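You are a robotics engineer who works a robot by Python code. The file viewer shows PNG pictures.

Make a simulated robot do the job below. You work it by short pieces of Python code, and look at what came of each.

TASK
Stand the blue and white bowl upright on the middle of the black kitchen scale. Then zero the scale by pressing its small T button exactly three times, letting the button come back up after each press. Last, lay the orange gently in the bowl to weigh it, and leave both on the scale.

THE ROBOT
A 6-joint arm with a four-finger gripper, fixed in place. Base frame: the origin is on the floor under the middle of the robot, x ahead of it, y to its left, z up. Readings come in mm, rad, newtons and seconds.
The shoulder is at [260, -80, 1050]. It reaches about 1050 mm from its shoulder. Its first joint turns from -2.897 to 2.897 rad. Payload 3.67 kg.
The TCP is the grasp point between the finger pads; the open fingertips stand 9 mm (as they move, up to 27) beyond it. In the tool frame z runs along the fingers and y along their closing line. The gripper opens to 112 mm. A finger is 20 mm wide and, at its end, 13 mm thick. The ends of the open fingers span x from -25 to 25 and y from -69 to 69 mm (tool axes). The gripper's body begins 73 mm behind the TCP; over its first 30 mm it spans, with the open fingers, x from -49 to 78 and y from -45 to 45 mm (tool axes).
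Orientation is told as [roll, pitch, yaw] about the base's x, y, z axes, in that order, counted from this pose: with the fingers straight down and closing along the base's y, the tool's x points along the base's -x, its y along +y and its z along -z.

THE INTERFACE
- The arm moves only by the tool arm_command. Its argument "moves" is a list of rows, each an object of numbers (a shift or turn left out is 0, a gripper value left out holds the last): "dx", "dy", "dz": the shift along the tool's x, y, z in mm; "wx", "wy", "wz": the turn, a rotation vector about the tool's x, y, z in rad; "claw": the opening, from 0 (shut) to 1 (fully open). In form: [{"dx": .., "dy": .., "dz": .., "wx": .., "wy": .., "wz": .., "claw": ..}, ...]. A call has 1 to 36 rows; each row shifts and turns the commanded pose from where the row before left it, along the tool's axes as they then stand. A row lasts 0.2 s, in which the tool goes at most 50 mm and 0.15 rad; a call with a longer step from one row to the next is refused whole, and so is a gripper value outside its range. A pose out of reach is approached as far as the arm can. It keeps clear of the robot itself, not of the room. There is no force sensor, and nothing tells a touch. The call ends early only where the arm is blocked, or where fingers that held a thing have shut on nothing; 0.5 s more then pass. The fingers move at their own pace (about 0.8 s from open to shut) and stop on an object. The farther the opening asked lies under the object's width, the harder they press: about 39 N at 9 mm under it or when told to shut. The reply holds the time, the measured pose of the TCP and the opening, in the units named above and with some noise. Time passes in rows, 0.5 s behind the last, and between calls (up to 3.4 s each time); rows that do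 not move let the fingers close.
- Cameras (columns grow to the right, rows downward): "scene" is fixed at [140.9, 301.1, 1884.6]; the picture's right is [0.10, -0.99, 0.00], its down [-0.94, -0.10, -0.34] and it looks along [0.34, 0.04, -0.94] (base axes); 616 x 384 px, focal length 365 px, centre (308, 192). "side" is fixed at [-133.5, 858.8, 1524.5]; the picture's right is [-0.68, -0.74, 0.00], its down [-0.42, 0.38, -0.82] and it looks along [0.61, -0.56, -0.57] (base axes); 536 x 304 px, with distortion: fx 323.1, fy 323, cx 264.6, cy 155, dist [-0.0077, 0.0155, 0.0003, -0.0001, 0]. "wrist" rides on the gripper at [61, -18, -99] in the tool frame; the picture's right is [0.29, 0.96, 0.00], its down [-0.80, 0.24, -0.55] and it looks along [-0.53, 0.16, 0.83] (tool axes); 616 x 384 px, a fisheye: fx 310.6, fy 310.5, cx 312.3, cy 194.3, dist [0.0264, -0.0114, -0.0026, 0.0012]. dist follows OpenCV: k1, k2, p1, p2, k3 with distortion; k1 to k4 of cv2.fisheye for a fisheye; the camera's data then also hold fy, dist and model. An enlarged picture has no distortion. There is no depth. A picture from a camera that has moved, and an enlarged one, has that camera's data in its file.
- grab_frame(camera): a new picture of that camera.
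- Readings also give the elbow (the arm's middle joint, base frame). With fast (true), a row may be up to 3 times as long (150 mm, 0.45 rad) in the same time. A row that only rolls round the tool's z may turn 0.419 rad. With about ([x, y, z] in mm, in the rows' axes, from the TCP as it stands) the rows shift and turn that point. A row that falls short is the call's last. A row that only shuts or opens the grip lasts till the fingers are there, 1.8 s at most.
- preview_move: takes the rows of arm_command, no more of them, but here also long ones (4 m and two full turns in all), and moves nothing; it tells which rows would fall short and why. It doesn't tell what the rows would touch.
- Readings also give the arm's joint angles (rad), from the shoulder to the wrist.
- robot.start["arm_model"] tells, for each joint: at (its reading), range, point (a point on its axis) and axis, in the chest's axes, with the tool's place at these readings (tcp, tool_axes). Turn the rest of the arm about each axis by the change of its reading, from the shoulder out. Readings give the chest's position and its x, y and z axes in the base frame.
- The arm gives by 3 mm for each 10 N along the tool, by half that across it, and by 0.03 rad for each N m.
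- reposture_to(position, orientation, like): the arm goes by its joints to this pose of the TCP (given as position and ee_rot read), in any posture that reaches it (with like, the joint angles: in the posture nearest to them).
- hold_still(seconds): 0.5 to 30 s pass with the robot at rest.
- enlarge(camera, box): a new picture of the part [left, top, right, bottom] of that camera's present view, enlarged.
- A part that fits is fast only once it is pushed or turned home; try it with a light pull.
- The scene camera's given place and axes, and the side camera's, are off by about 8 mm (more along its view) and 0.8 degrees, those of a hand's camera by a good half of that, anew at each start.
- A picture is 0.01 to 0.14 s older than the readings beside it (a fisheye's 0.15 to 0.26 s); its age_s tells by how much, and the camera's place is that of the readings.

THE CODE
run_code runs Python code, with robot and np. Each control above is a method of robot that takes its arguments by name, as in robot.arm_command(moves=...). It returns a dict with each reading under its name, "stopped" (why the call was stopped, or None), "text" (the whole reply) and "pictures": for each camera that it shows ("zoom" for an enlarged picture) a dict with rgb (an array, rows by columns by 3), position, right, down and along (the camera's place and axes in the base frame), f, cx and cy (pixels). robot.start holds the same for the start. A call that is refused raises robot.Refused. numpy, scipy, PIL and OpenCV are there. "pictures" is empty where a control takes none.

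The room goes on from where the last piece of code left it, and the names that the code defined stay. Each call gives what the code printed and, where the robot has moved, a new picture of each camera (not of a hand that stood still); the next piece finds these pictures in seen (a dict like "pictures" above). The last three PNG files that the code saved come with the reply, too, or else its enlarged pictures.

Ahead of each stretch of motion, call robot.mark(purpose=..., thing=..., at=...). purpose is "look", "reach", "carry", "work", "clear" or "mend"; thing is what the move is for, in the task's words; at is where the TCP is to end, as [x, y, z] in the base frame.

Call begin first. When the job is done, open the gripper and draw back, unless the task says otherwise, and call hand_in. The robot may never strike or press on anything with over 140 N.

Request:
begin()

```text
The code runs in /workdir/runs/start0.
time_s: 0.0
position: [526.0, 12.7, 1256.4]
ee_rot: [-0.001, -0.001, 0.001]
opening: 112.0
joint angles: [-0.588, -0.344, 0.0, 1.936, 0.0, 1.548, 0.586]
elbow: [173.8, -136.0, 1463.6]
chest position: [261.8, 1.1, 1049.0]
chest axes: [[1.0, 0.0004, -0.0011], [-0.0004, 1.0, 0.0003], [0.0011, -0.0003, 1.0]]
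at 0 s; pictures: scene, wrist, side
```

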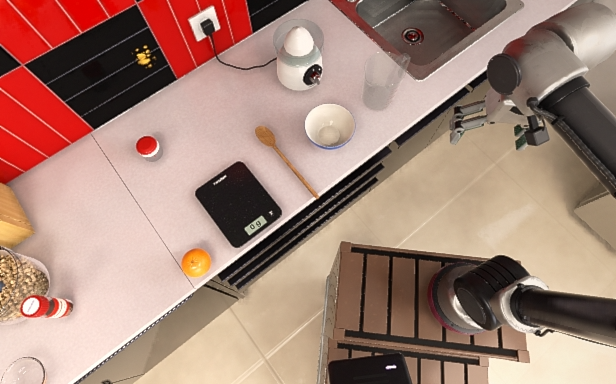

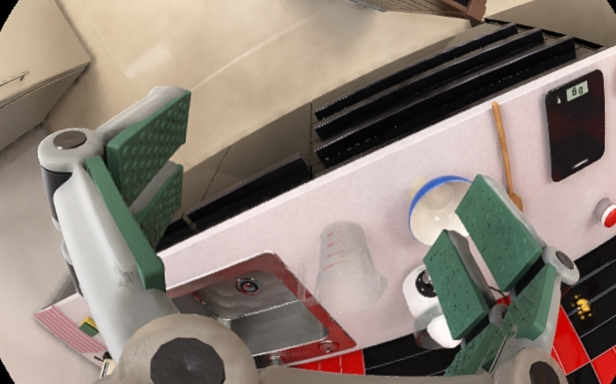

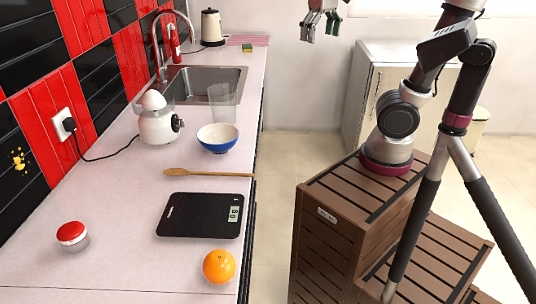

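```python
import json
from PIL import Image
print(robot.start.keys())
print(robot.start['arm_model'])
for k,p in robot.start['pictures'].items():
    print(k,{a:b for a,b in p.items() if a!='rgb'})
r=robot.enlarge(camera='scene',box=[180,150,300,260]); z1=r['pictures']['zoom']
print({a:b for a,b in z1.items() if a!='rgb'}, z1['rgb'].shape)
r=robot.enlarge(camera='scene',box=[280,85,380,165]); z2=r['pictures']['zoom']
r=robot.enlarge(camera='side',box=[150,175,260,250]); z3=r['pictures']['zoom']
```

```text
dict_keys(['stopped', 'text', 'time_s', 'position', 'ee_rot', 'opening', 'joint angles', 'elbow', 'chest position', 'chest axes', 'pictures', 'arm_model'])
{'at': [-0.58765, -0.34348, 0.0, 1.93505, -0.00052, 1.54811, 0.58608], 'range': [[-2.86234, 2.86234], [-1.46608, 2.05949], [0.0, 0.0], [0.03491, 2.56563], [-2.86234, 2.86234], [-2.00713, 2.00713], [-3.00197, 3.00197]], 'point': [[-1.0, -79.7, -148.9], [-1.2, -79.7, 1.1], [-37.0, -103.4, 120.8], [-89.1, -137.8, 413.7], [11.7, -70.7, 451.3], [262.7, 13.6, 446.3], [262.9, 13.7, 376.3]], 'axis': [[0.0011, -0.0003, -1.0], [-0.5544, 0.8323, -0.0009], [0.0, 0.0, 0.0], [-0.5544, 0.8323, -0.0009], [0.8321, 0.5543, -0.0201], [-0.5544, 0.8323, -0.0014], [0.0029, 0.0002, -1.0]], 'slides': [False, False, False, False, False, False, False], 'tcp': [263.3, 13.7, 209.8], 'tool_axes': [[-1.0, -0.0016, -0.0029], [-0.0016, 1.0, 0.0002], [0.0029, 0.0002, -1.0]]}
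scene {'position': array([ 140.9,  301.1, 1884.6]), 'right': array([ 0.1049, -0.9945,  0.    ]), 'down': array([-0.9362, -0.0987, -0.3372]), 'along': array([ 0.3354,  0.0354, -0.9414]), 'f': 365.3, 'cx': 308.0, 'cy': 192.0, 'age_s': 0.069}
wrist {'position': array([ 466. ,   -6.6, 1355.9]), 'right': array([-2.90e-01,  9.57e-01,  9.00e-04]), 'down': array([0.7966, 0.2409, 0.5545]), 'along': array([ 0.5304,  0.1615, -0.8322]), 'f': 310.6, 'cx': 312.3, 'cy': 194.3, 'fy': 310.5, 'dist': array([ 0.0264, -0.0114, -0.0026,  0.0012]), 'model': 'fisheye', 'age_s': 0.227}
side {'position': array([-133.5,  858.8, 1524.5]), 'right': array([-0.6761, -0.7368,  0.    ]), 'down': array([-0.4187,  0.3842, -0.8229]), 'along': array([ 0.6063, -0.5564, -0.5683]), 'f': 323.1, 'cx': 264.6, 'cy': 155.0, 'fy': 323.0, 'dist': array([-0.0077,  0.0155,  0.0003, -0.0001,  0.    ]), 'model': 'radial', 'age_s': 0.11}
{'position': array([ 140.9,  301.1, 1884.6]), 'right': array([ 0.1049, -0.9945,  0.    ]), 'down': array([-0.9362, -0.0987, -0.3372]), 'along': array([ 0.3354,  0.0354, -0.9414]), 'f': 1275.2, 'cx': 545.4, 'cy': 146.6, 'age_s': 0.069} (384, 616, 3)
at 0 s; pictures: 002_zoom.png, 003_zoom.png, 004_zoom.png
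```

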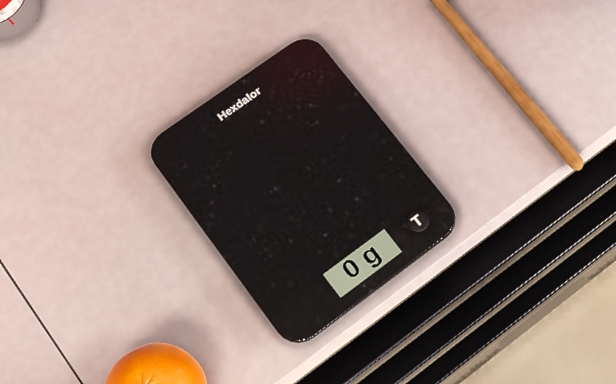

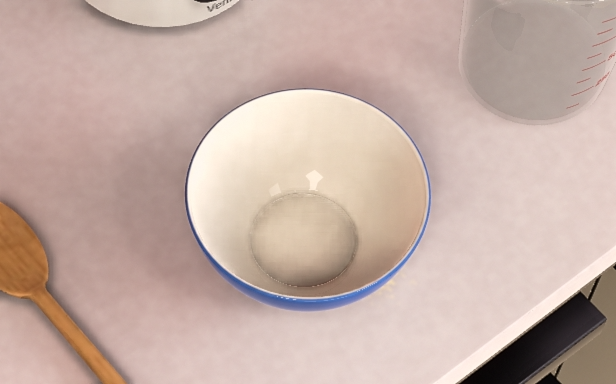

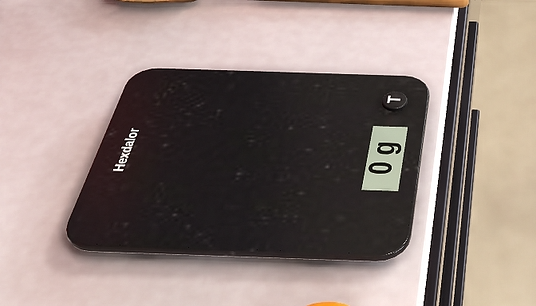

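```python
z4=robot.enlarge(camera='side',box=[180,112,260,162])['pictures']['zoom']
z5=robot.enlarge(camera='wrist',box=[520,50,616,190])['pictures']['zoom']
z6=robot.enlarge(camera='wrist',box=[390,160,500,260])['pictures']['zoom']
for z in (z2,z3,z4,z5,z6): print({a:b for a,b in z.items() if a!='rgb'}, z['rgb'].shape)
```

```text
{'position': array([ 140.9,  301.1, 1884.6]), 'right': array([ 0.1049, -0.9945,  0.    ]), 'down': array([-0.9362, -0.0987, -0.3372]), 'along': array([ 0.3354,  0.0354, -0.9414]), 'f': 1753.5, 'cx': 202.4, 'cy': 513.6, 'age_s': 0.069} (384, 616, 3)
{'position': array([-133.5,  858.8, 1524.5]), 'right': array([-0.6761, -0.7368,  0.    ]), 'down': array([-0.4187,  0.3842, -0.8229]), 'along': array([ 0.6063, -0.5564, -0.5683]), 'f': 1318.5, 'cx': 511.2, 'cy': -81.9, 'age_s': 0.11} (306, 536, 3)
{'position': array([-133.5,  858.8, 1524.5]), 'right': array([-0.6761, -0.7368,  0.    ]), 'down': array([-0.4187,  0.3842, -0.8229]), 'along': array([ 0.6063, -0.5564, -0.5683]), 'f': 1977.7, 'cx': 541.0, 'cy': 263.3, 'age_s': 0.11} (306, 536, 3)
{'position': array([ 466. ,   -6.6, 1355.9]), 'right': array([-2.90e-01,  9.57e-01,  9.00e-04]), 'down': array([0.7966, 0.2409, 0.5545]), 'along': array([ 0.5304,  0.1615, -0.8322]), 'f': 713.7, 'cx': -556.9, 'cy': 592.2, 'age_s': 0.227} (616, 616, 3)
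{'position': array([ 466. ,   -6.6, 1355.9]), 'right': array([-2.90e-01,  9.57e-01,  9.00e-04]), 'down': array([0.7966, 0.2409, 0.5545]), 'along': array([ 0.5304,  0.1615, -0.8322]), 'f': 1399.8, 'cx': -357.3, 'cy': 225.3, 'age_s': 0.227} (616, 616, 3)
at 0 s; pictures: 005_zoom.png, 006_zoom.png, 007_zoom.png
```

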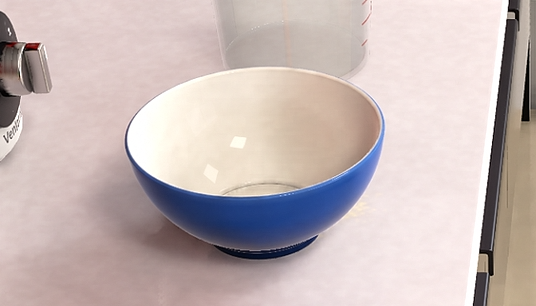

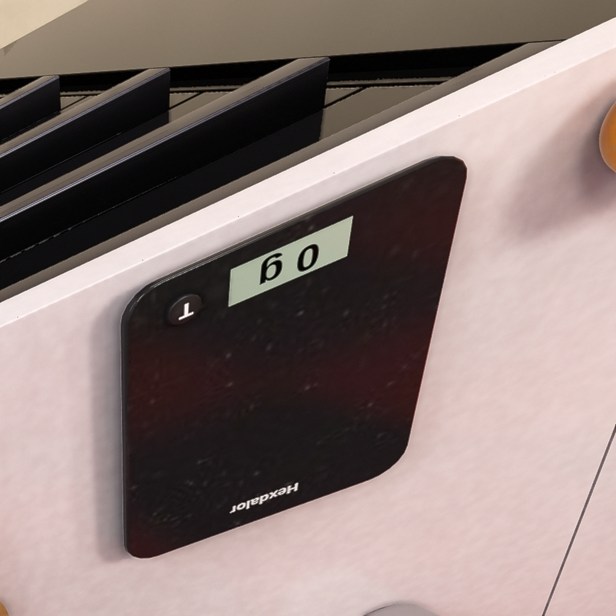

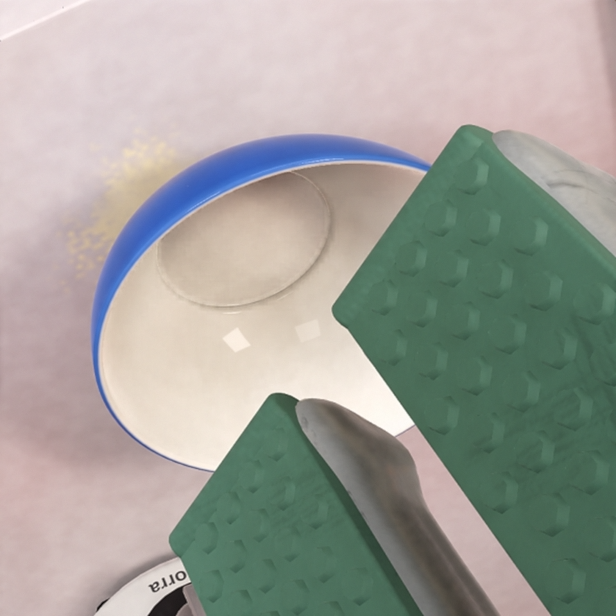

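```python
z7=robot.enlarge(camera='side',box=[180,240,260,292])['pictures']['zoom']
z8=robot.enlarge(camera='scene',box=[150,232,250,296])['pictures']['zoom']
z9=robot.enlarge(camera='scene',box=[435,70,565,160])['pictures']['zoom']
for z in (z7,z8,z9): print({a:b for a,b in z.items() if a!='rgb'}, z['rgb'].shape)
```

```text
{'position': array([-133.5,  858.8, 1524.5]), 'right': array([-0.6761, -0.7368,  0.    ]), 'down': array([-0.4187,  0.3842, -0.8229]), 'along': array([ 0.6063, -0.5564, -0.5683]), 'f': 1900.3, 'cx': 530.3, 'cy': -500.5, 'age_s': 0.11} (306, 536, 3)
{'position': array([ 140.9,  301.1, 1884.6]), 'right': array([ 0.1049, -0.9945,  0.    ]), 'down': array([-0.9362, -0.0987, -0.3372]), 'along': array([ 0.3354,  0.0354, -0.9414]), 'f': 2191.8, 'cx': 956.0, 'cy': -240.0, 'age_s': 0.069} (384, 616, 3)
{'position': array([ 140.9,  301.1, 1884.6]), 'right': array([ 0.1049, -0.9945,  0.    ]), 'down': array([-0.9362, -0.0987, -0.3372]), 'along': array([ 0.3354,  0.0354, -0.9414]), 'f': 1558.6, 'cx': -511.2, 'cy': 520.5, 'age_s': 0.069} (384, 616, 3)
at 0 s; pictures: 008_zoom.png, 009_zoom.png, 010_zoom.png
```

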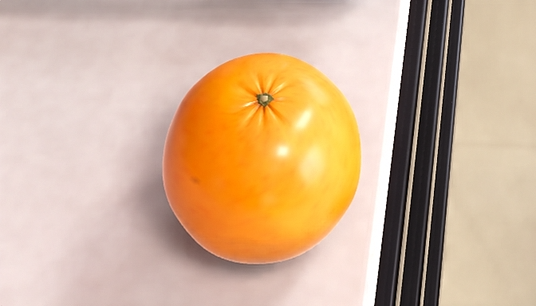

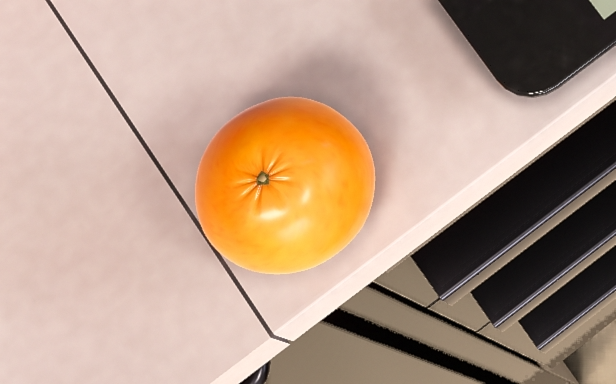

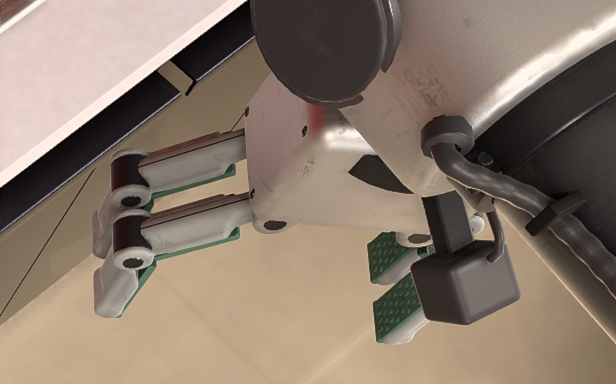

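```python
import cv2
from scipy.spatial.transform import Rotation as Rot
from scipy.optimize import least_squares
np.set_printoptions(precision=3,suppress=True)
def ray(p,u,v):
    f=p['f']; fy=p.get('fy',f)
    if 'dist' in p:
        K=np.array([[f,0,p['cx']],[0,fy,p['cy']],[0,0,1.]])
        pt=np.array([[[u,v]]],float)
        if p['model']=='fisheye': x,y=cv2.fisheye.undistortPoints(pt,K,np.array(p['dist'],float))[0,0]
        else: x,y=cv2.undistortPoints(pt,K,np.array(p['dist'],float))[0,0]
    else: x=(u-p['cx'])/f; y=(v-p['cy'])/fy
    d=x*np.array(p['right'])+y*np.array(p['down'])+np.array(p['along'])
    return np.array(p['position'],float),d/np.linalg.norm(d)
def tri(obs):
    A=np.zeros((3,3));b=np.zeros(3);rs=[ray(*o) for o in obs]
    for o,d in rs:
        M=np.eye(3)-np.outer(d,d);A+=M;b+=M@o
    X=np.linalg.solve(A,b)
    return X,[round(float(np.linalg.norm(np.cross(X-o,d))),1) for o,d in rs]
def onz(p,u,v,z):
    o,d=ray(p,u,v);return o+d*(z-o[2])/d[2]
def proj(p,X):
    X=np.atleast_2d(X)-np.array(p['position'])
    c=np.stack([X@p['right'],X@p['down'],X@p['along']],1)
    f=p['f']; fy=p.get('fy',f)
    if p.get('model')=='fisheye':
        r=np.hypot(c[:,0],c[:,1]);th=np.arctan2(r,c[:,2]);k=p['dist']
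        td=th*(1+k[0]*th**2+k[1]*th**4+k[2]*th**6+k[3]*th**8)
        return np.stack([f*td*c[:,0]/r+p['cx'],fy*td*c[:,1]/r+p['cy']],1)
    x=c[:,0]/c[:,2];y=c[:,1]/c[:,2]
    if 'dist' in p:
        k=p['dist'];r2=x*x+y*y;s=1+k[0]*r2+k[1]*r2**2
        x,y=x*s+2*k[2]*x*y+k[3]*(r2+2*x*x),y*s+k[2]*(r2+2*y*y)+2*k[3]*x*y
    return np.stack([f*x+p['cx'],fy*y+p['cy']],1)
pts={
'T':[(z1,417,220),(z3,395,99),(z5,186,311)],
'd_ni':[(z1,386,229),(z3,372,126),(z5,228,307)],
'd_no':[(z1,402,252),(z3,407,127),(z5,231,269)],
'd_fo':[(z1,340,297),(z3,398,191),(z5,353,216)],
'd_fi':[(z1,323,273),(z3,361,190),(z5,347,257)],
'logo':[(z1,239,104),(z3,126,150),(z5,265,498)],
'stem':[(z7,264,99),(z8,263,179)],
}
for k,o in pts.items():
    print(k,*tri(o))
    if len(o)==3:
        for i,j in ((0,1),(0,2),(1,2)): print('   ',i,j,*tri([o[i],o[j]]))
S=robot.start['pictures']
for k in S: Image.fromarray(S[k]['rgb']).resize((S[k]['rgb'].shape[1]*2,S[k]['rgb'].shape[0]*2),Image.LANCZOS).save(f's_{k}.png')
```

```text
T [425.951 446.97  897.307] [13.7, 7.3, 8.2]
    0 1 [430.711 442.007 882.867] [8.8, 8.8]
    0 2 [422.855 435.748 913.448] [8.4, 8.4]
    1 2 [427.687 455.624 898.075] [1.5, 1.5]
d_ni [417.06  472.5   894.121] [14.9, 8.6, 8.1]
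    0 1 [422.643 467.694 878.348] [10.0, 10.0]
    0 2 [413.625 459.545 911.364] [8.5, 8.5]
    1 2 [418.745 482.024 895.103] [0.7, 0.7]
d_no [399.655 456.122 894.226] [14.3, 8.2, 7.7]
    0 1 [404.192 451.364 879.985] [9.7, 9.7]
    0 2 [396.727 444.703 909.717] [8.6, 8.6]
    1 2 [401.563 465.022 895.163] [0.5, 0.5]
d_fo [357.544 498.708 894.351] [13.2, 7.2, 7.5]
    0 1 [360.943 494.797 881.28 ] [8.8, 8.8]
    0 2 [355.811 488.122 907.656] [8.3, 8.3]
    1 2 [359.221 506.83  895.579] [0.8, 0.8]
d_fi [374.926 515.581 894.368] [13.2, 7.3, 7.6]
    0 1 [379.063 511.795 880.297] [8.6, 8.6]
    0 2 [372.974 503.949 908.805] [8.0, 8.0]
    1 2 [376.302 523.975 895.633] [1.0, 1.0]
logo [510.    609.482 894.937] [13.1, 7.8, 7.2]
    0 1 [516.719 607.538 880.223] [8.8, 8.8]
    0 2 [504.839 593.776 911.512] [6.5, 6.5]
    1 2 [511.441 617.964 896.292] [1.2, 1.2]
stem [263.582 618.86  935.522] [8.0, 8.0]
at 0 s; pictures: s_scene.png, s_wrist.png, s_side.png
```

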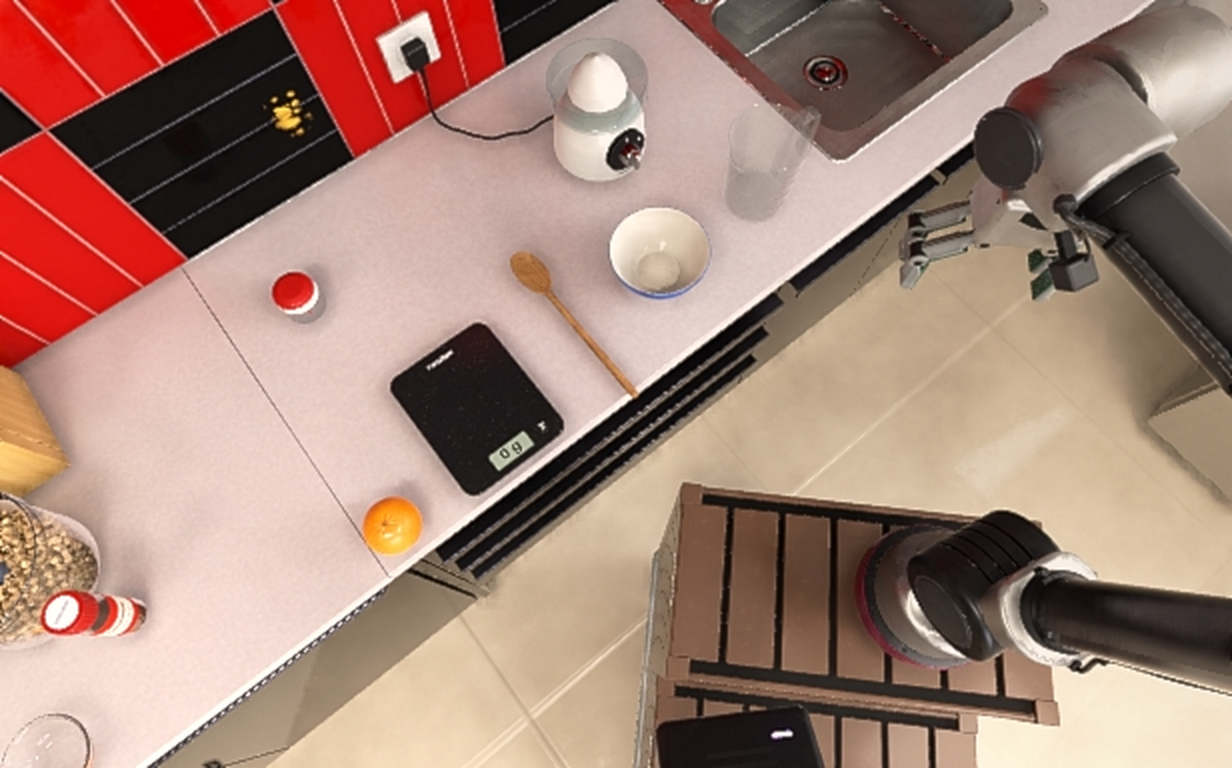

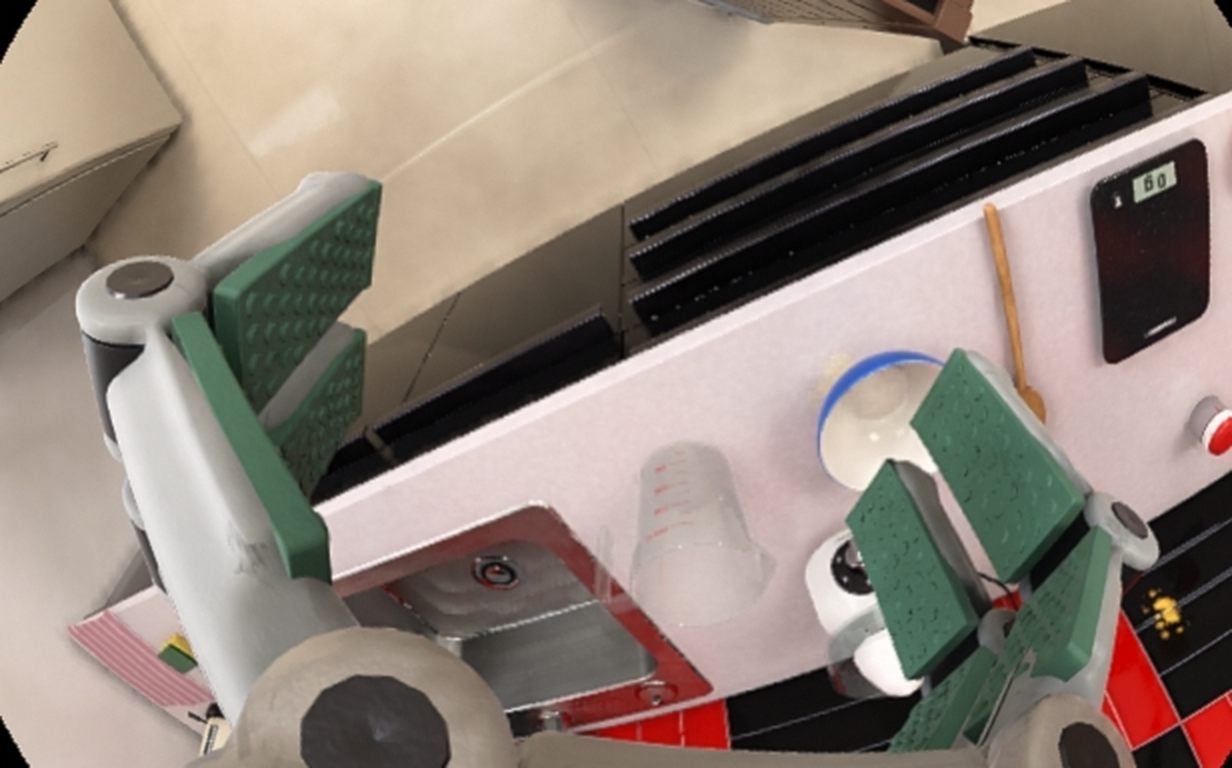

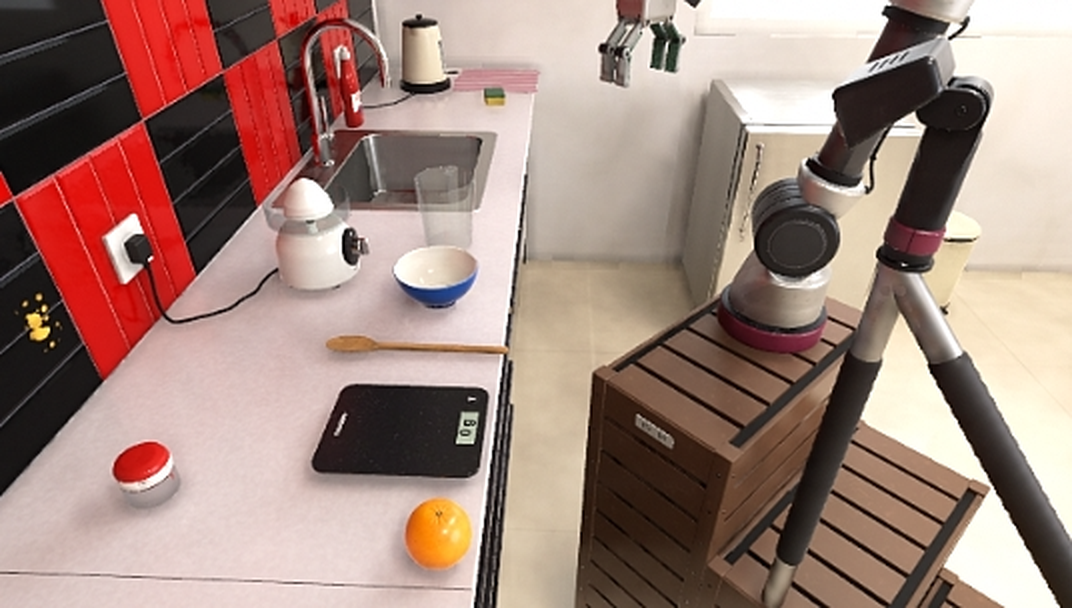

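```python
z10=robot.enlarge(camera='side',box=[280,0,365,50])['pictures']['zoom']
z11=robot.enlarge(camera='wrist',box=[30,70,210,260])['pictures']['zoom']
z12=robot.enlarge(camera='wrist',box=[410,165,590,345])['pictures']['zoom']
for z in (z10,z11,z12): print({a:b for a,b in z.items() if a!='rgb'}, z['rgb'].shape)
print(tri([(S['side'],445,45),(S['scene'],370,375)]))
```

```text
{'position': array([-133.5,  858.8, 1524.5]), 'right': array([-0.676, -0.737,  0.   ]), 'down': array([-0.419,  0.384, -0.823]), 'along': array([ 0.606, -0.556, -0.568]), 'f': 1974.4, 'cx': -86.5, 'cy': 948.7, 'age_s': 0.11} (306, 536, 3)
{'position': array([ 466. ,   -6.6, 1355.9]), 'right': array([-0.29 ,  0.957,  0.001]), 'down': array([0.797, 0.241, 0.554]), 'along': array([ 0.53 ,  0.162, -0.832]), 'f': 602.6, 'cx': 821.8, 'cy': 398.9, 'age_s': 0.227} (616, 616, 3)
{'position': array([ 466. ,   -6.6, 1355.9]), 'right': array([-0.29 ,  0.957,  0.001]), 'down': array([0.797, 0.241, 0.554]), 'along': array([ 0.53 ,  0.162, -0.832]), 'f': 584.2, 'cx': -190.2, 'cy': 126.8, 'age_s': 0.227} (616, 616, 3)
(array([  85.085,  213.714, 1355.461]), [0.7, 0.7])
at 0 s; pictures: 011_zoom.png, 012_zoom.png, 013_zoom.png
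```

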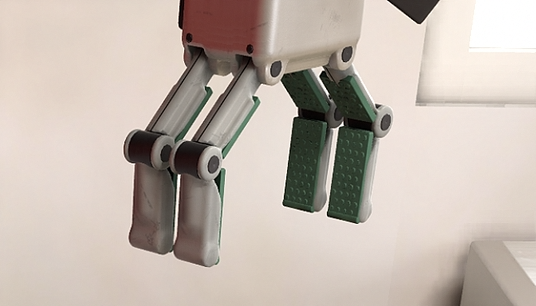

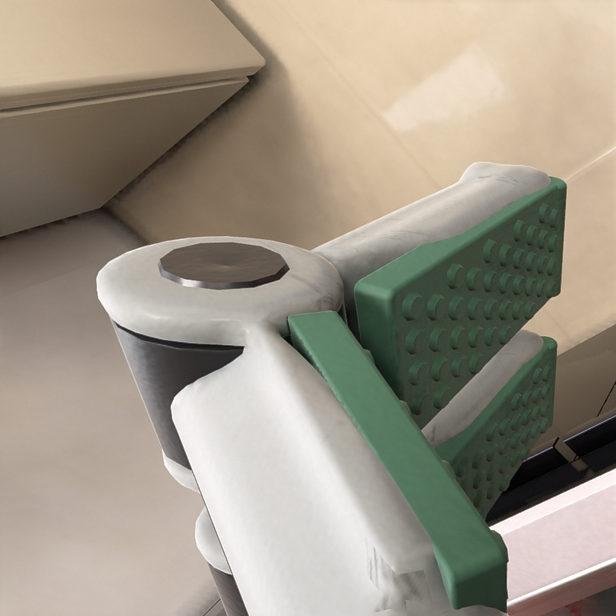

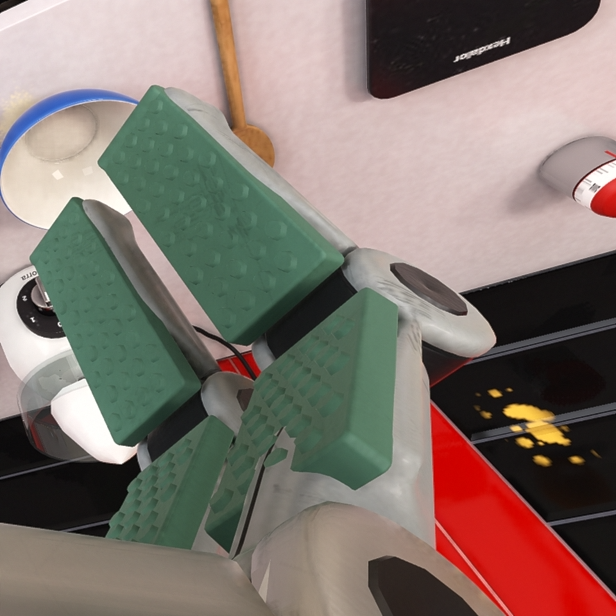

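```python
z13=robot.enlarge(camera='side',box=[0,100,130,200])['pictures']['zoom']
z14=robot.enlarge(camera='scene',box=[90,0,250,100])['pictures']['zoom']
z15=robot.enlarge(camera='wrist',box=[550,260,616,340])['pictures']['zoom']
```

```text
at 0 s; pictures: 014_zoom.png, 015_zoom.png, 016_zoom.png
```

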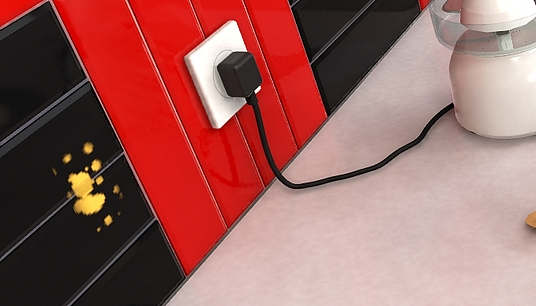

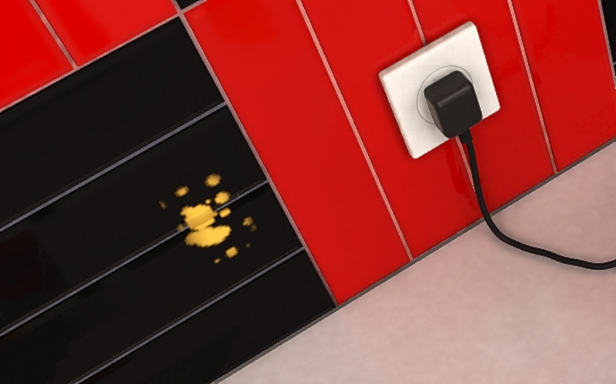

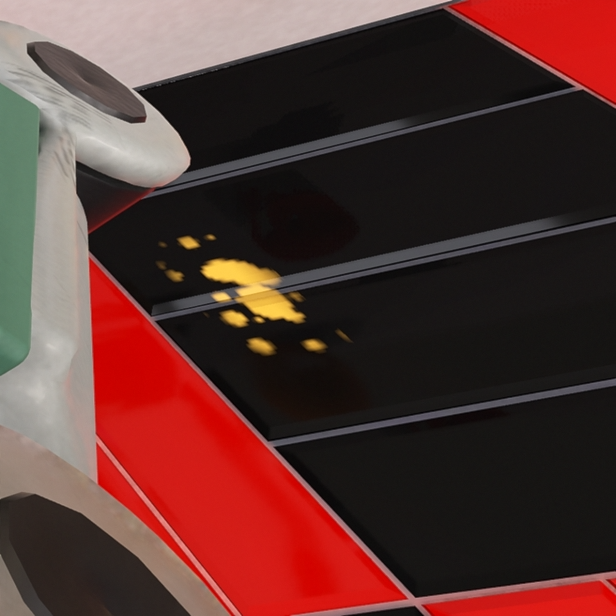

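```python
z16=robot.enlarge(camera='side',box=[125,70,265,150])['pictures']['zoom']
z17=robot.enlarge(camera='scene',box=[265,10,445,120])['pictures']['zoom']
z18=robot.enlarge(camera='wrist',box=[220,200,450,360])['pictures']['zoom']
```

```text
at 0 s; pictures: 017_zoom.png, 018_zoom.png, 019_zoom.png
```

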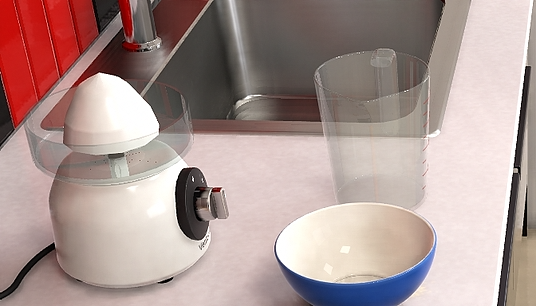

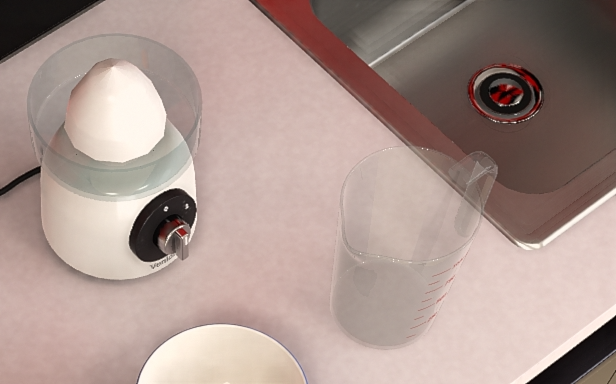

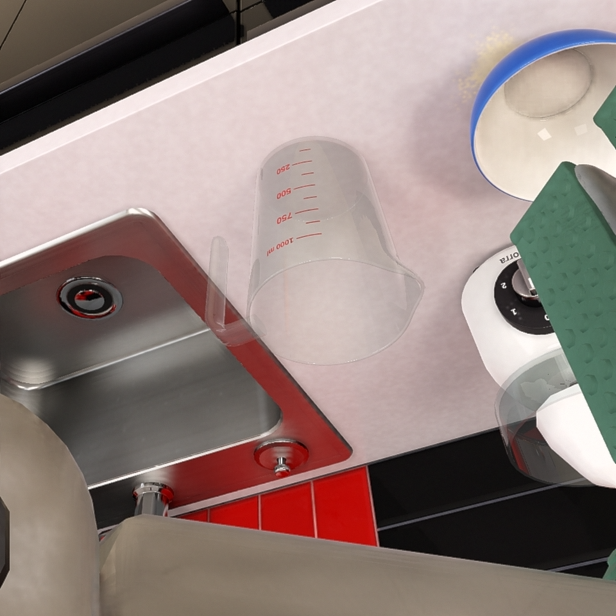

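```python
R0=np.array([[-1,0,0],[0,1,0],[0,0,-1.]])
def Rof(e): return Rot.from_euler('xyz',e).as_matrix()@R0
P_start=np.array(robot.start['position']);R_start=Rof(robot.start['ee_rot'])
def tag(z,cam,P=None,R=None):
    z['cam']=cam
    if cam=='wrist':
        z['P']=P; z['R']=R
    return z
for z in (z1,z2,z8,z9,z14,z17,S['scene']): tag(z,'scene')
for z in (z3,z4,z7,z10,z13,z16,S['side']): tag(z,'side')
for z in (z5,z6,z11,z12,z15,z18,S['wrist']): tag(z,'wrist',P_start,R_start)
def tool2b(t,P=P_start,R=R_start): return P+np.array(t,float)@R.T
for nm,z,y in (('z11',z11,-56),('z12',z12,56),('z6',z6,56),('z10',z10,-56),('z9',z9,-56)):
    print(nm,proj(z,tool2b([[x,y,9] for x in (25,5,-5,-25)])).round(0).tolist())
def crop(z,box,name,s=4):
    im=Image.fromarray(z['rgb']).crop(box);im=im.resize((im.width*s,im.height*s),Image.BICUBIC);im.save(name)
z19=tag(robot.enlarge(camera='scene',box=[485,105,585,169])['pictures']['zoom'],'scene')
print(proj(z19,tool2b([[x,-56,9] for x in (25,5,-5,-25)])).round(0).tolist())
crop(z19,(140,90,340,290),'a.png');crop(z10,(240,100,400,240),'b.png',5)
```

```text
z11 [[556.0, 159.0], [550.0, 266.0], [547.0, 312.0], [543.0, 393.0]]
z12 [[108.0, 58.0], [58.0, 134.0], [36.0, 168.0], [-3.0, 228.0]]
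z6 [[357.0, 61.0], [238.0, 244.0], [186.0, 324.0], [92.0, 469.0]]
z10 [[359.0, 222.0], [329.0, 215.0], [314.0, 211.0], [284.0, 204.0]]
z9 [[326.0, 326.0], [322.0, 287.0], [321.0, 268.0], [317.0, 230.0]]
[[123.0, 249.0], [118.0, 194.0], [116.0, 167.0], [111.0, 113.0]]
at 0 s; pictures: a.png, b.png
```

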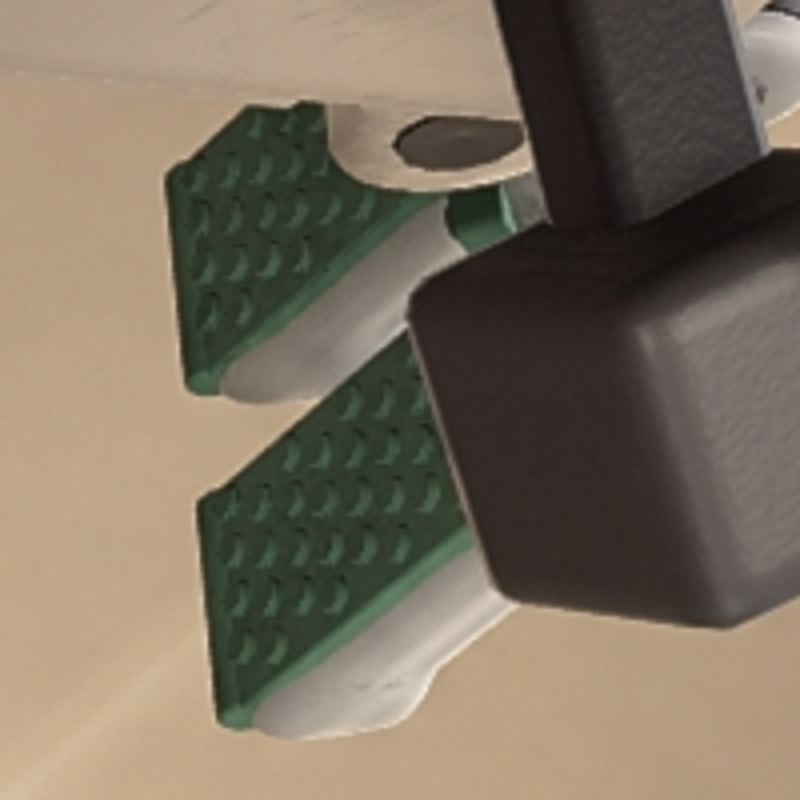

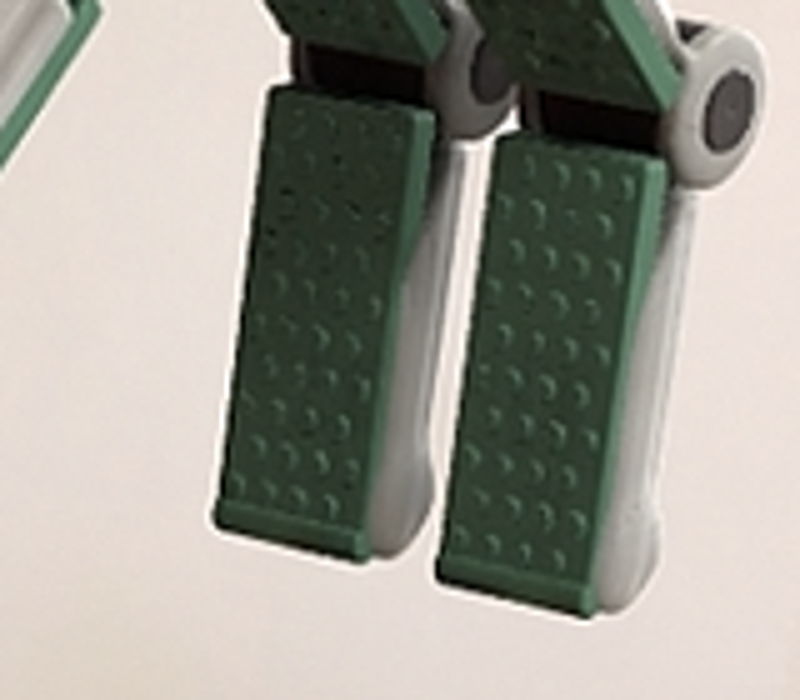

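```python
CAMS=['scene','side','wrist']
corr={c:np.zeros(6) for c in CAMS}
def fix(z,c=None):
    c=(corr if c is None else c)[z['cam']]
    q={k:v for k,v in z.items()}
    M=np.stack([z['right'],z['down'],z['along']],1).astype(float)
    U,_,Vt=np.linalg.svd(M);M=U@Vt
    M2=M@Rot.from_rotvec(c[3:]).as_matrix()
    q['position']=np.array(z['position'])+M@c[:3]
    q['right'],q['down'],q['along']=M2.T
    return q
known=[]
for x,uv in zip((25,5,-5,-25),((567,180),(561,295),(557,341),(553,428))): known.append((z11,tool2b([x,-56,9]),uv,2))
for x,uv in zip((25,5,-5,-25),((462,123),(331,311),(273,393),(168,541))): known.append((z6,tool2b([x,56,9]),uv,4))
for x,uv in zip((25,5,-5,-25),((586,618),(434,578),(360,562),(211,524))): known.append((z10,tool2b([x,-56,9]),(240+uv[0]/5,100+uv[1]/5),2))
for x,uv in zip((25,5,-5,-25),((218,728),(197,498),(186,394),(165,172))): known.append((z19,tool2b([x,-56,9]),(140+uv[0]/4,90+uv[1]/4),3))
pts.update({
'st1':[(z13,88,148),(z14,213,180),(z15,262,346)],
'st2':[(z13,67,158),(z14,182,191),(z15,314,345)],
'st3':[(z13,108,220),(z14,232,252),(z15,189,243)],
'wc':[(z13,187,277),(z14,337,305)],
'sock':[(z13,217,129),(z14,413,158)],
'jtip':[(z16,101,73),(z17,112,59)],
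'drain':[(z17,506,94),(z18,90,298)],
'sinkc':[(z16,438,135),(z17,531,249),(z18,143,208)],
})
flat=['d_ni','d_no','d_fo','d_fi','logo']
def BA(verbose=True):
    names=list(pts)
    x0=np.concatenate([corr[c] for c in CAMS]+[tri([(fix(z),u,v) for z,u,v in pts[n]])[0] for n in names])
    def res(x,det=False):
        c={k:x[6*i:6*i+6] for i,k in enumerate(CAMS)}
        X=x[18:].reshape(-1,3);r=[];cache={}
        def F(z):
            if id(z) not in cache: cache[id(z)]=fix(z,c)
            return cache[id(z)]
        for k in CAMS:
            s=np.array([6,6,10,.01,.01,.01])*(0.55 if k=='wrist' else 1)
            r.append(c[k]/s)
        for z,Xk,uv,s in known:
            e=proj(F(z),Xk)[0]-uv; r.append(e/s)
            if det: print('known',z['cam'],e.round(1))
        for n,Xi in zip(names,X):
            es=[proj(F(z),Xi)[0]-(u,v) for z,u,v in pts[n]]
            r+= [e/(1.5 if z['cam']!='wrist' else 2.5) for e,(z,u,v) in zip(es,pts[n])]
            if det: print(n,Xi.round(1),np.round(es,1).tolist())
        zs=np.array([X[names.index(n),2] for n in flat]);r.append((zs-zs.mean())/0.3)
        return np.concatenate(r)
    s=least_squares(res,x0,x_scale='jac',loss='soft_l1',f_scale=2)
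    for i,k in enumerate(CAMS): corr[k]=s.x[6*i:6*i+6]
    if verbose: res(s.x,True);print(corr)
    C=np.linalg.inv(s.jac.T@s.jac); sd=np.sqrt(np.diag(C))
    print('sd T',sd[18:21])
    return dict(zip(names,s.x[18:].reshape(-1,3)))
XX=BA()
```

```text
known wrist [0.5 1.5]
known wrist [-0.6 -1.3]
known wrist [0.4 0.8]
known wrist [-0.8 -2.4]
known wrist [ 2.  -0.3]
known wrist [-0.6  0.2]
known wrist [-1.3  1. ]
known wrist [-0.3 -0.2]
known side [ 0.1 -0.3]
known side [0.1 0.3]
known side [ 0.  -0.1]
known side [0.5 0.4]
known scene [-0.6 -0.6]
known scene [-0.5  0.6]
known scene [-0.2 -1.1]
known scene [ 0.1 -0.3]
T [429.6 451.7 891.8] [[0.6, 0.1], [-0.6, 0.0], [0.3, -0.7]]
d_ni [420.7 477.5 889. ] [[-1.4, -0.7], [1.2, -0.3], [-0.2, 0.2]]
d_no [403.4 460.9 889. ] [[-0.3, -0.8], [0.8, 0.3], [0.3, 0.4]]
d_fo [361.2 503.3 889. ] [[0.5, -0.0], [-0.3, 0.3], [0.1, -0.2]]
d_fi [378.5 520.4 889. ] [[0.0, 0.4], [-0.4, -0.2], [-0.4, -0.3]]
logo [514.2 615.2 889. ] [[0.1, -0.1], [0.0, 0.2], [-0.0, -0.0]]
stem [265.1 625.3 941.2] [[-0.3, -0.1], [0.2, 0.3]]
st1 [ 828.8  854.  1050.9] [[0.3, 0.0], [-0.4, 0.0], [-0.3, 0.3]]
st2 [ 812.7  870.5 1055.9] [[0.2, 0.1], [-0.2, -0.0], [-0.2, 0.4]]
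st3 [817.7 865.1 984.4] [[0.4, 0.2], [-0.3, -0.4], [0.0, -0.2]]
wc [855.7 829.6 873.4] [[-0.3, -0.2], [0.2, 0.3]]
sock [927.2 747.4 978.7] [[0.8, 0.5], [-0.5, -0.5]]
jtip [ 928.3  430.7 1067.7] [[-2.9, -1.3], [1.5, 2.1]]
drain [1283.7   21.   698.5] [[0.2, -0.2], [0.7, -0.6]]
sinkc [928.8  37.1 875.1] [[0.1, 0.5], [0.5, 0.1], [0.9, 1.2]]
{'scene': array([-3.476, -4.208, 13.192,  0.005, -0.013, -0.003]), 'side': array([-0.732,  2.603, -1.01 ,  0.002,  0.002, -0.002]), 'wrist': array([-5.247, -6.024,  7.11 ,  0.002,  0.001,  0.006])}
sd T [1.902 3.407 3.273]
at 0 s; pictures: none, as the robot has not moved
```

```python
from PIL import ImageDraw
def up(z,s=2): return Image.fromarray(z['rgb']).resize((z['rgb'].shape[1]*s,z['rgb'].shape[0]*s),Image.BICUBIC)
def overlay(z,curves,name,s=2,col='lime'):
    im=up(z,s);d=ImageDraw.Draw(im);q=fix(z)
    for c in curves:
        for u,v in proj(q,c)*s: d.ellipse([u-1,v-1,u+1,v+1],fill=col)
    im.save(name)
def circ(c,r,n=90):
    t=np.linspace(0,2*np.pi,n,endpoint=False);return np.array(c)+r*np.stack([np.cos(t),np.sin(t),0*t],1)
rim={'z2':(z2,[(185,195),(305,88),(431,195),(305,299),(220,120),(395,122),(220,266),(400,262)]),
     'z4':(z4,[(125,141),(265,67),(385,125),(245,197),(170,87),(350,84),(330,179),(160,180)]),
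     'z6':(z6,[(330,159),(213,470),(98,370),(170,228),(430,170)])}
def fitrim(rim,x0):
    def res(x):
        return np.concatenate([[np.linalg.norm(onz(fix(z),u,v,x[2])[:2]-x[:2])-x[3] for u,v in uv] for z,uv in rim.values()])
    s=least_squares(res,x0);print(s.x,s.fun.round(1));return s.x
bw=fitrim(rim,[680,290,940,68])
for n,z in (('a',z2),('b',z4),('c',z6)): overlay(z,[circ(bw[:3],bw[3]),circ([bw[0],bw[1],874],30)],n+'.png')
```

```text
[700.675 314.135 939.209  73.603] [ 0.9 -0.9  1.2 -0.1 -0.7 -0.8  0.3 -0.5  1.4 -0.1  0.2 -0.3  1.7 -1.3
 -1.6 -0.5  0.8 -1.8  1.2  0.8  0. ]
at 0 s; pictures: a.png, b.png, c.png
```

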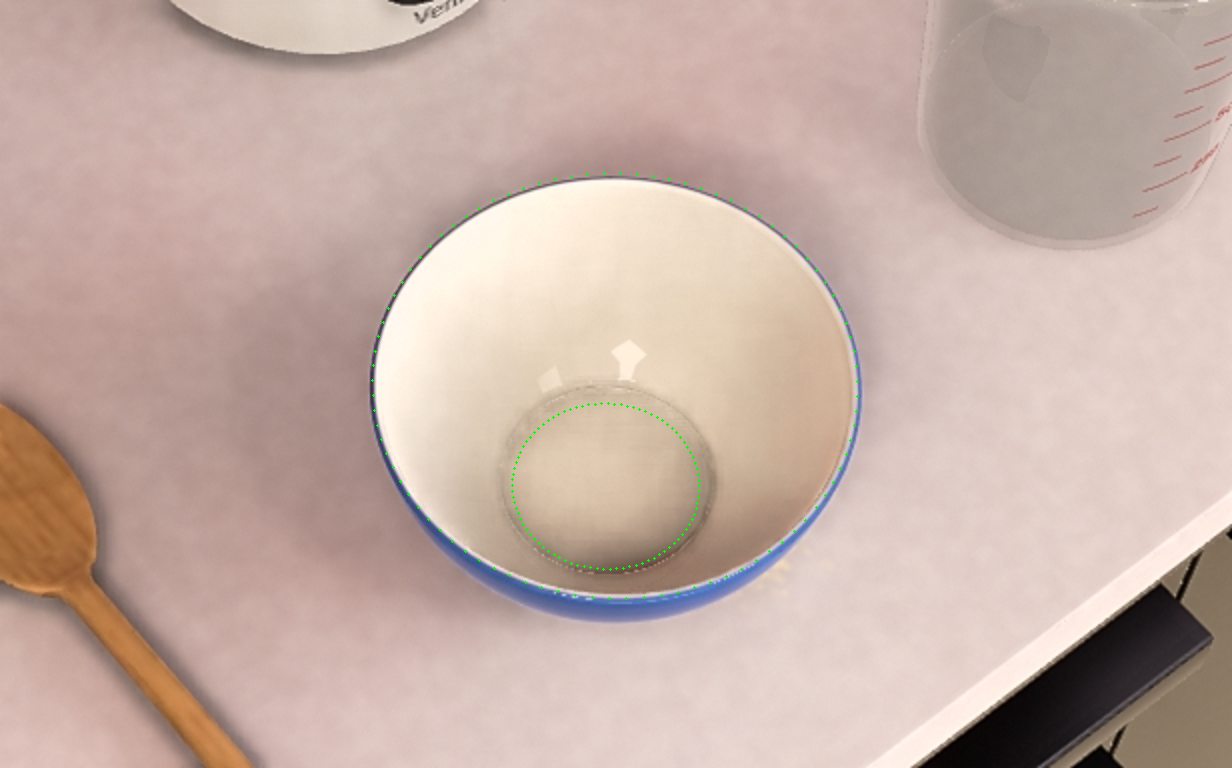

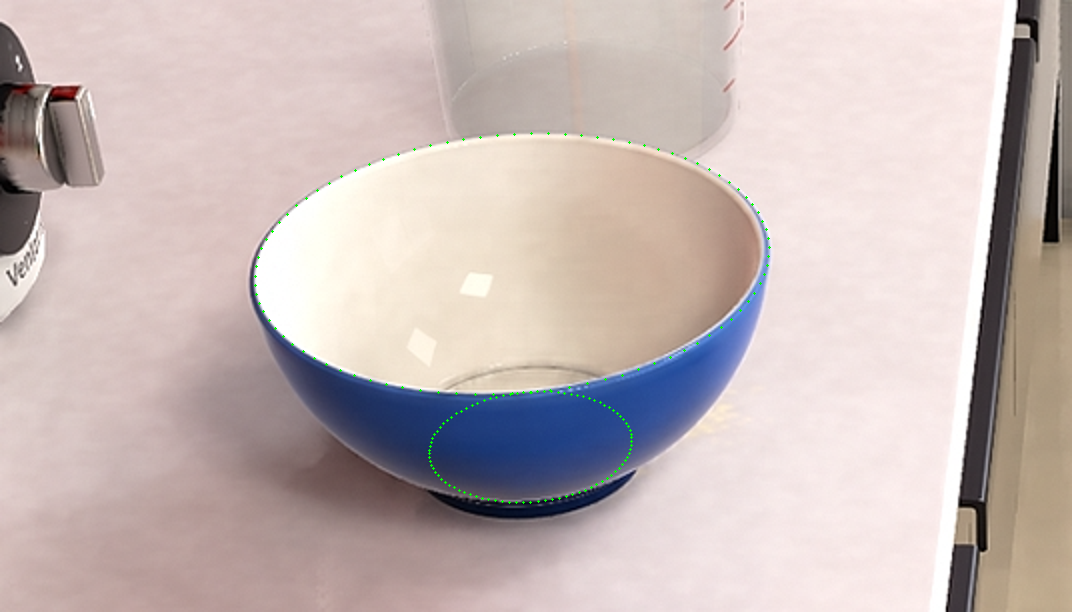

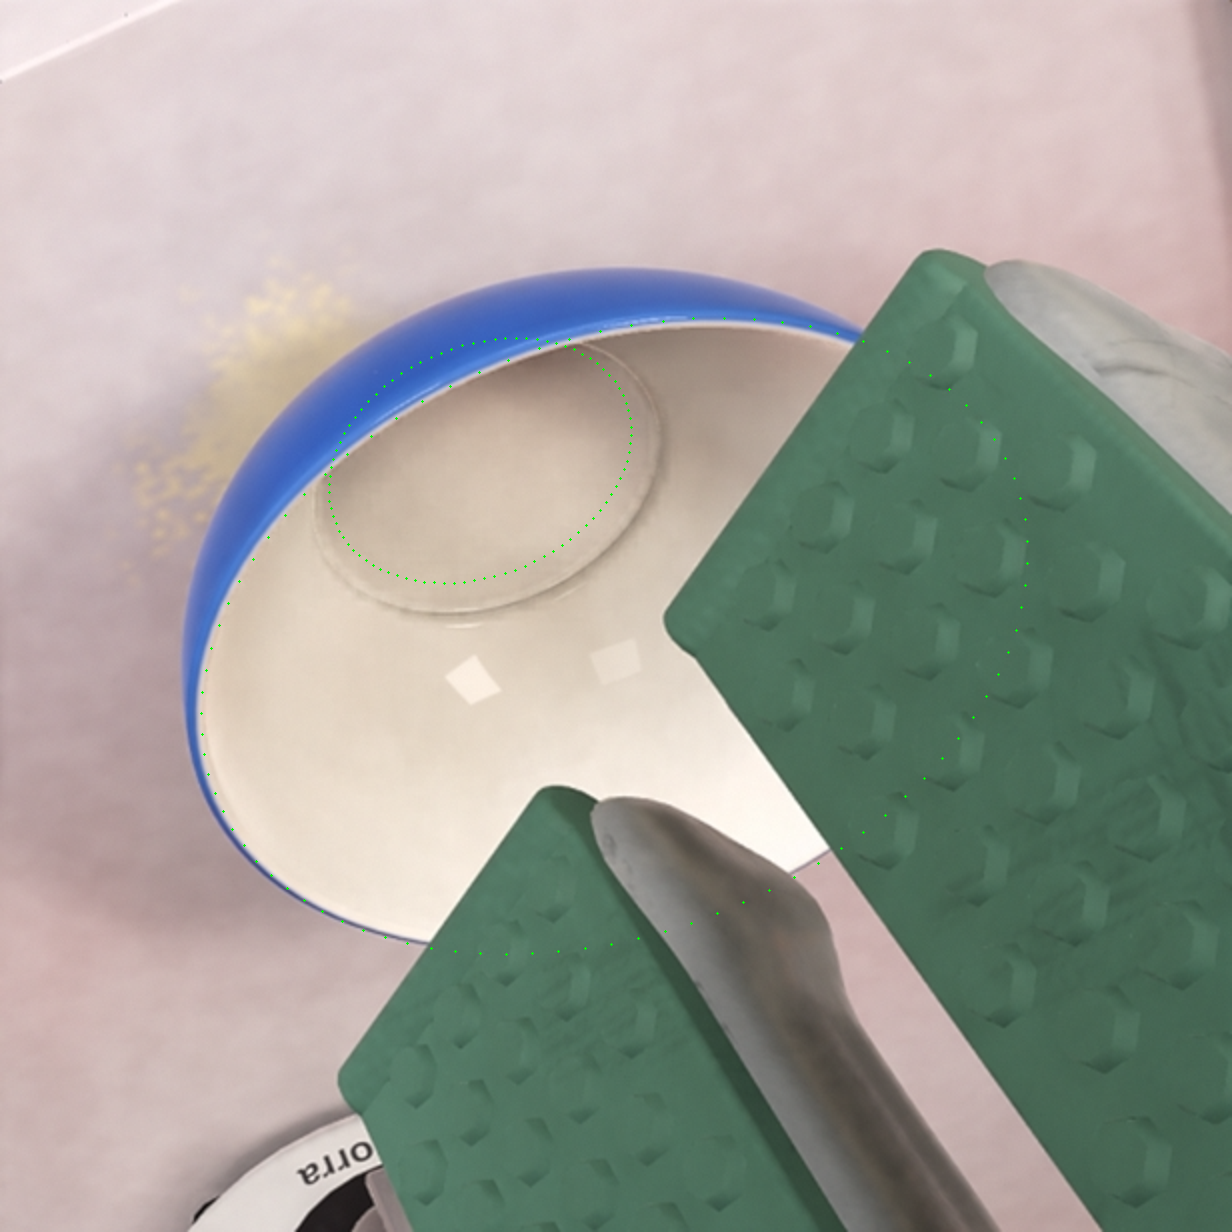

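```python
# bowl profile from silhouette
im=z4['rgb'].astype(int); blue=(im[...,2]-im[...,0]>15)
ys,xs=np.nonzero(blue[:, 110:400]); xs=xs+110
sel=(ys>60)&(ys<246)
hull=cv2.convexHull(np.stack([xs[sel],ys[sel]],1).astype(np.float32)+.5)
hp=np.concatenate([hull[:,0],proj(fix(z4),circ(bw[:3],bw[3]+1))]).astype(np.float32);hull=cv2.convexHull(hp)
q=fix(z4)
for z in range(936,874,-5):
    out=[]
    for side_ in (0,1):
        for r in np.arange(78,20,-.25):
            uv=proj(q,circ([bw[0],bw[1],z],r)); m=(uv[:,0]>uv[:,0].mean())==side_
            if all(cv2.pointPolygonTest(hull,(float(u),float(v)),False)>=0 for u,v in uv[m]): break
        out.append(r)
    print(z,out)
foot=[(214,246),(230,255),(262,259),(295,253),(318,236)]
def res(x): return [np.linalg.norm(onz(q,u,v,x[0])[:2]-bw[:2])-x[1] for u,v in foot]
s=least_squares(res,[872,33]);print('foot',s.x,s.fun)
# scale outline
e1=(XX['d_fi']+XX['d_fo']-XX['d_ni']-XX['d_no']);e1[2]=0;e1/=np.linalg.norm(e1)
for z in (z1,z3,z5):
    g=z['rgb'].astype(int).sum(2)<230
    n,lab=cv2.connectedComponents(g.astype(np.uint8))
    c=proj(fix(z),(XX['logo']+XX['d_ni'])/2)[0].astype(int)
    m=(lab==lab[c[1],c[0]]).astype(np.uint8)
    cn=max(cv2.findContours(m,cv2.RETR_EXTERNAL,cv2.CHAIN_APPROX_NONE)[0],key=len)[:,0]+.5
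    qq=fix(z);W=np.array([onz(qq,u,v,888) for u,v in cn])
    print(cv2.minAreaRect(W[:,:2].astype(np.float32)))
print(e1)
# orange
def orange_cont(z):
    im=z['rgb'].astype(int);m=((im[...,0]-im[...,2])>95).astype(np.uint8)
    cn=max(cv2.findContours(m,cv2.RETR_EXTERNAL,cv2.CHAIN_APPROX_NONE)[0],key=cv2.contourArea)
    return cv2.convexHull(cn)[:,0]+.5
def fit_orange(zs,x0):
    rs=[]
    for z in zs:
        qq=fix(z);rs+=[ray(qq,u,v) for u,v in orange_cont(z)]
    O=np.array([r[0] for r in rs]);D=np.array([r[1] for r in rs])
    def res(x):
        sc=np.array([1,1,x[3]/x[4]]);d=D*sc;d/=np.linalg.norm(d,axis=1)[:,None]
        return np.linalg.norm(np.cross((x[:3]-O)*sc,d),axis=1)-x[3]
    s=least_squares(res,x0,loss='soft_l1');print('orange',s.x,np.abs(s.fun).max());return s.x
og=fit_orange([z7,z8],[265,625,908,38,36])
print('jug rim',tri([(fix(z16),372,72),(fix(z17),410,203),(fix(z18),330,310)]))
print('knob',tri([(fix(z16),224,203),(fix(z17),183,245)]))
print('phone',tri([(fix(S['side']),445,45),(fix(S['scene']),370,375)]))
```

```text
936 [np.float64(74.5), np.float64(73.75)]
931 [np.float64(73.0), np.float64(72.75)]
926 [np.float64(71.5), np.float64(71.5)]
921 [np.float64(70.25), np.float64(70.0)]
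916 [np.float64(68.5), np.float64(68.25)]
911 [np.float64(66.25), np.float64(66.0)]
906 [np.float64(63.25), np.float64(63.0)]
901 [np.float64(59.25), np.float64(59.25)]
896 [np.float64(54.5), np.float64(55.25)]
891 [np.float64(48.25), np.float64(49.5)]
886 [np.float64(41.75), np.float64(42.0)]
881 [np.float64(34.25), np.float64(34.5)]
876 [np.float64(27.0), np.float64(27.0)]
foot [871.171  34.211] [ 0.582  0.386 -0.266  0.033 -0.735]
((450.4681396484375, 550.8659057617188), (219.2659912109375, 168.64292907714844), 44.983360290527344)
((449.7397155761719, 552.1065673828125), (218.78872680664062, 171.91229248046875), 45.02827453613281)
((451.76434326171875, 549.1165161132812), (220.5546875, 171.87693786621094), 44.995887756347656)
[-0.703  0.711  0.   ]
orange [267.893 626.84  905.667  37.671  37.57 ] 1.2873491182316386
jug rim (array([ 856.228,  173.84 , 1013.941]), [3.2, 1.1, 3.3])
knob (array([853.749, 363.472, 935.169]), [0.0, 0.0])
phone (array([  89.531,  222.748, 1356.06 ]), [8.9, 8.9])
at 0 s; pictures: none, as the robot has not moved
```

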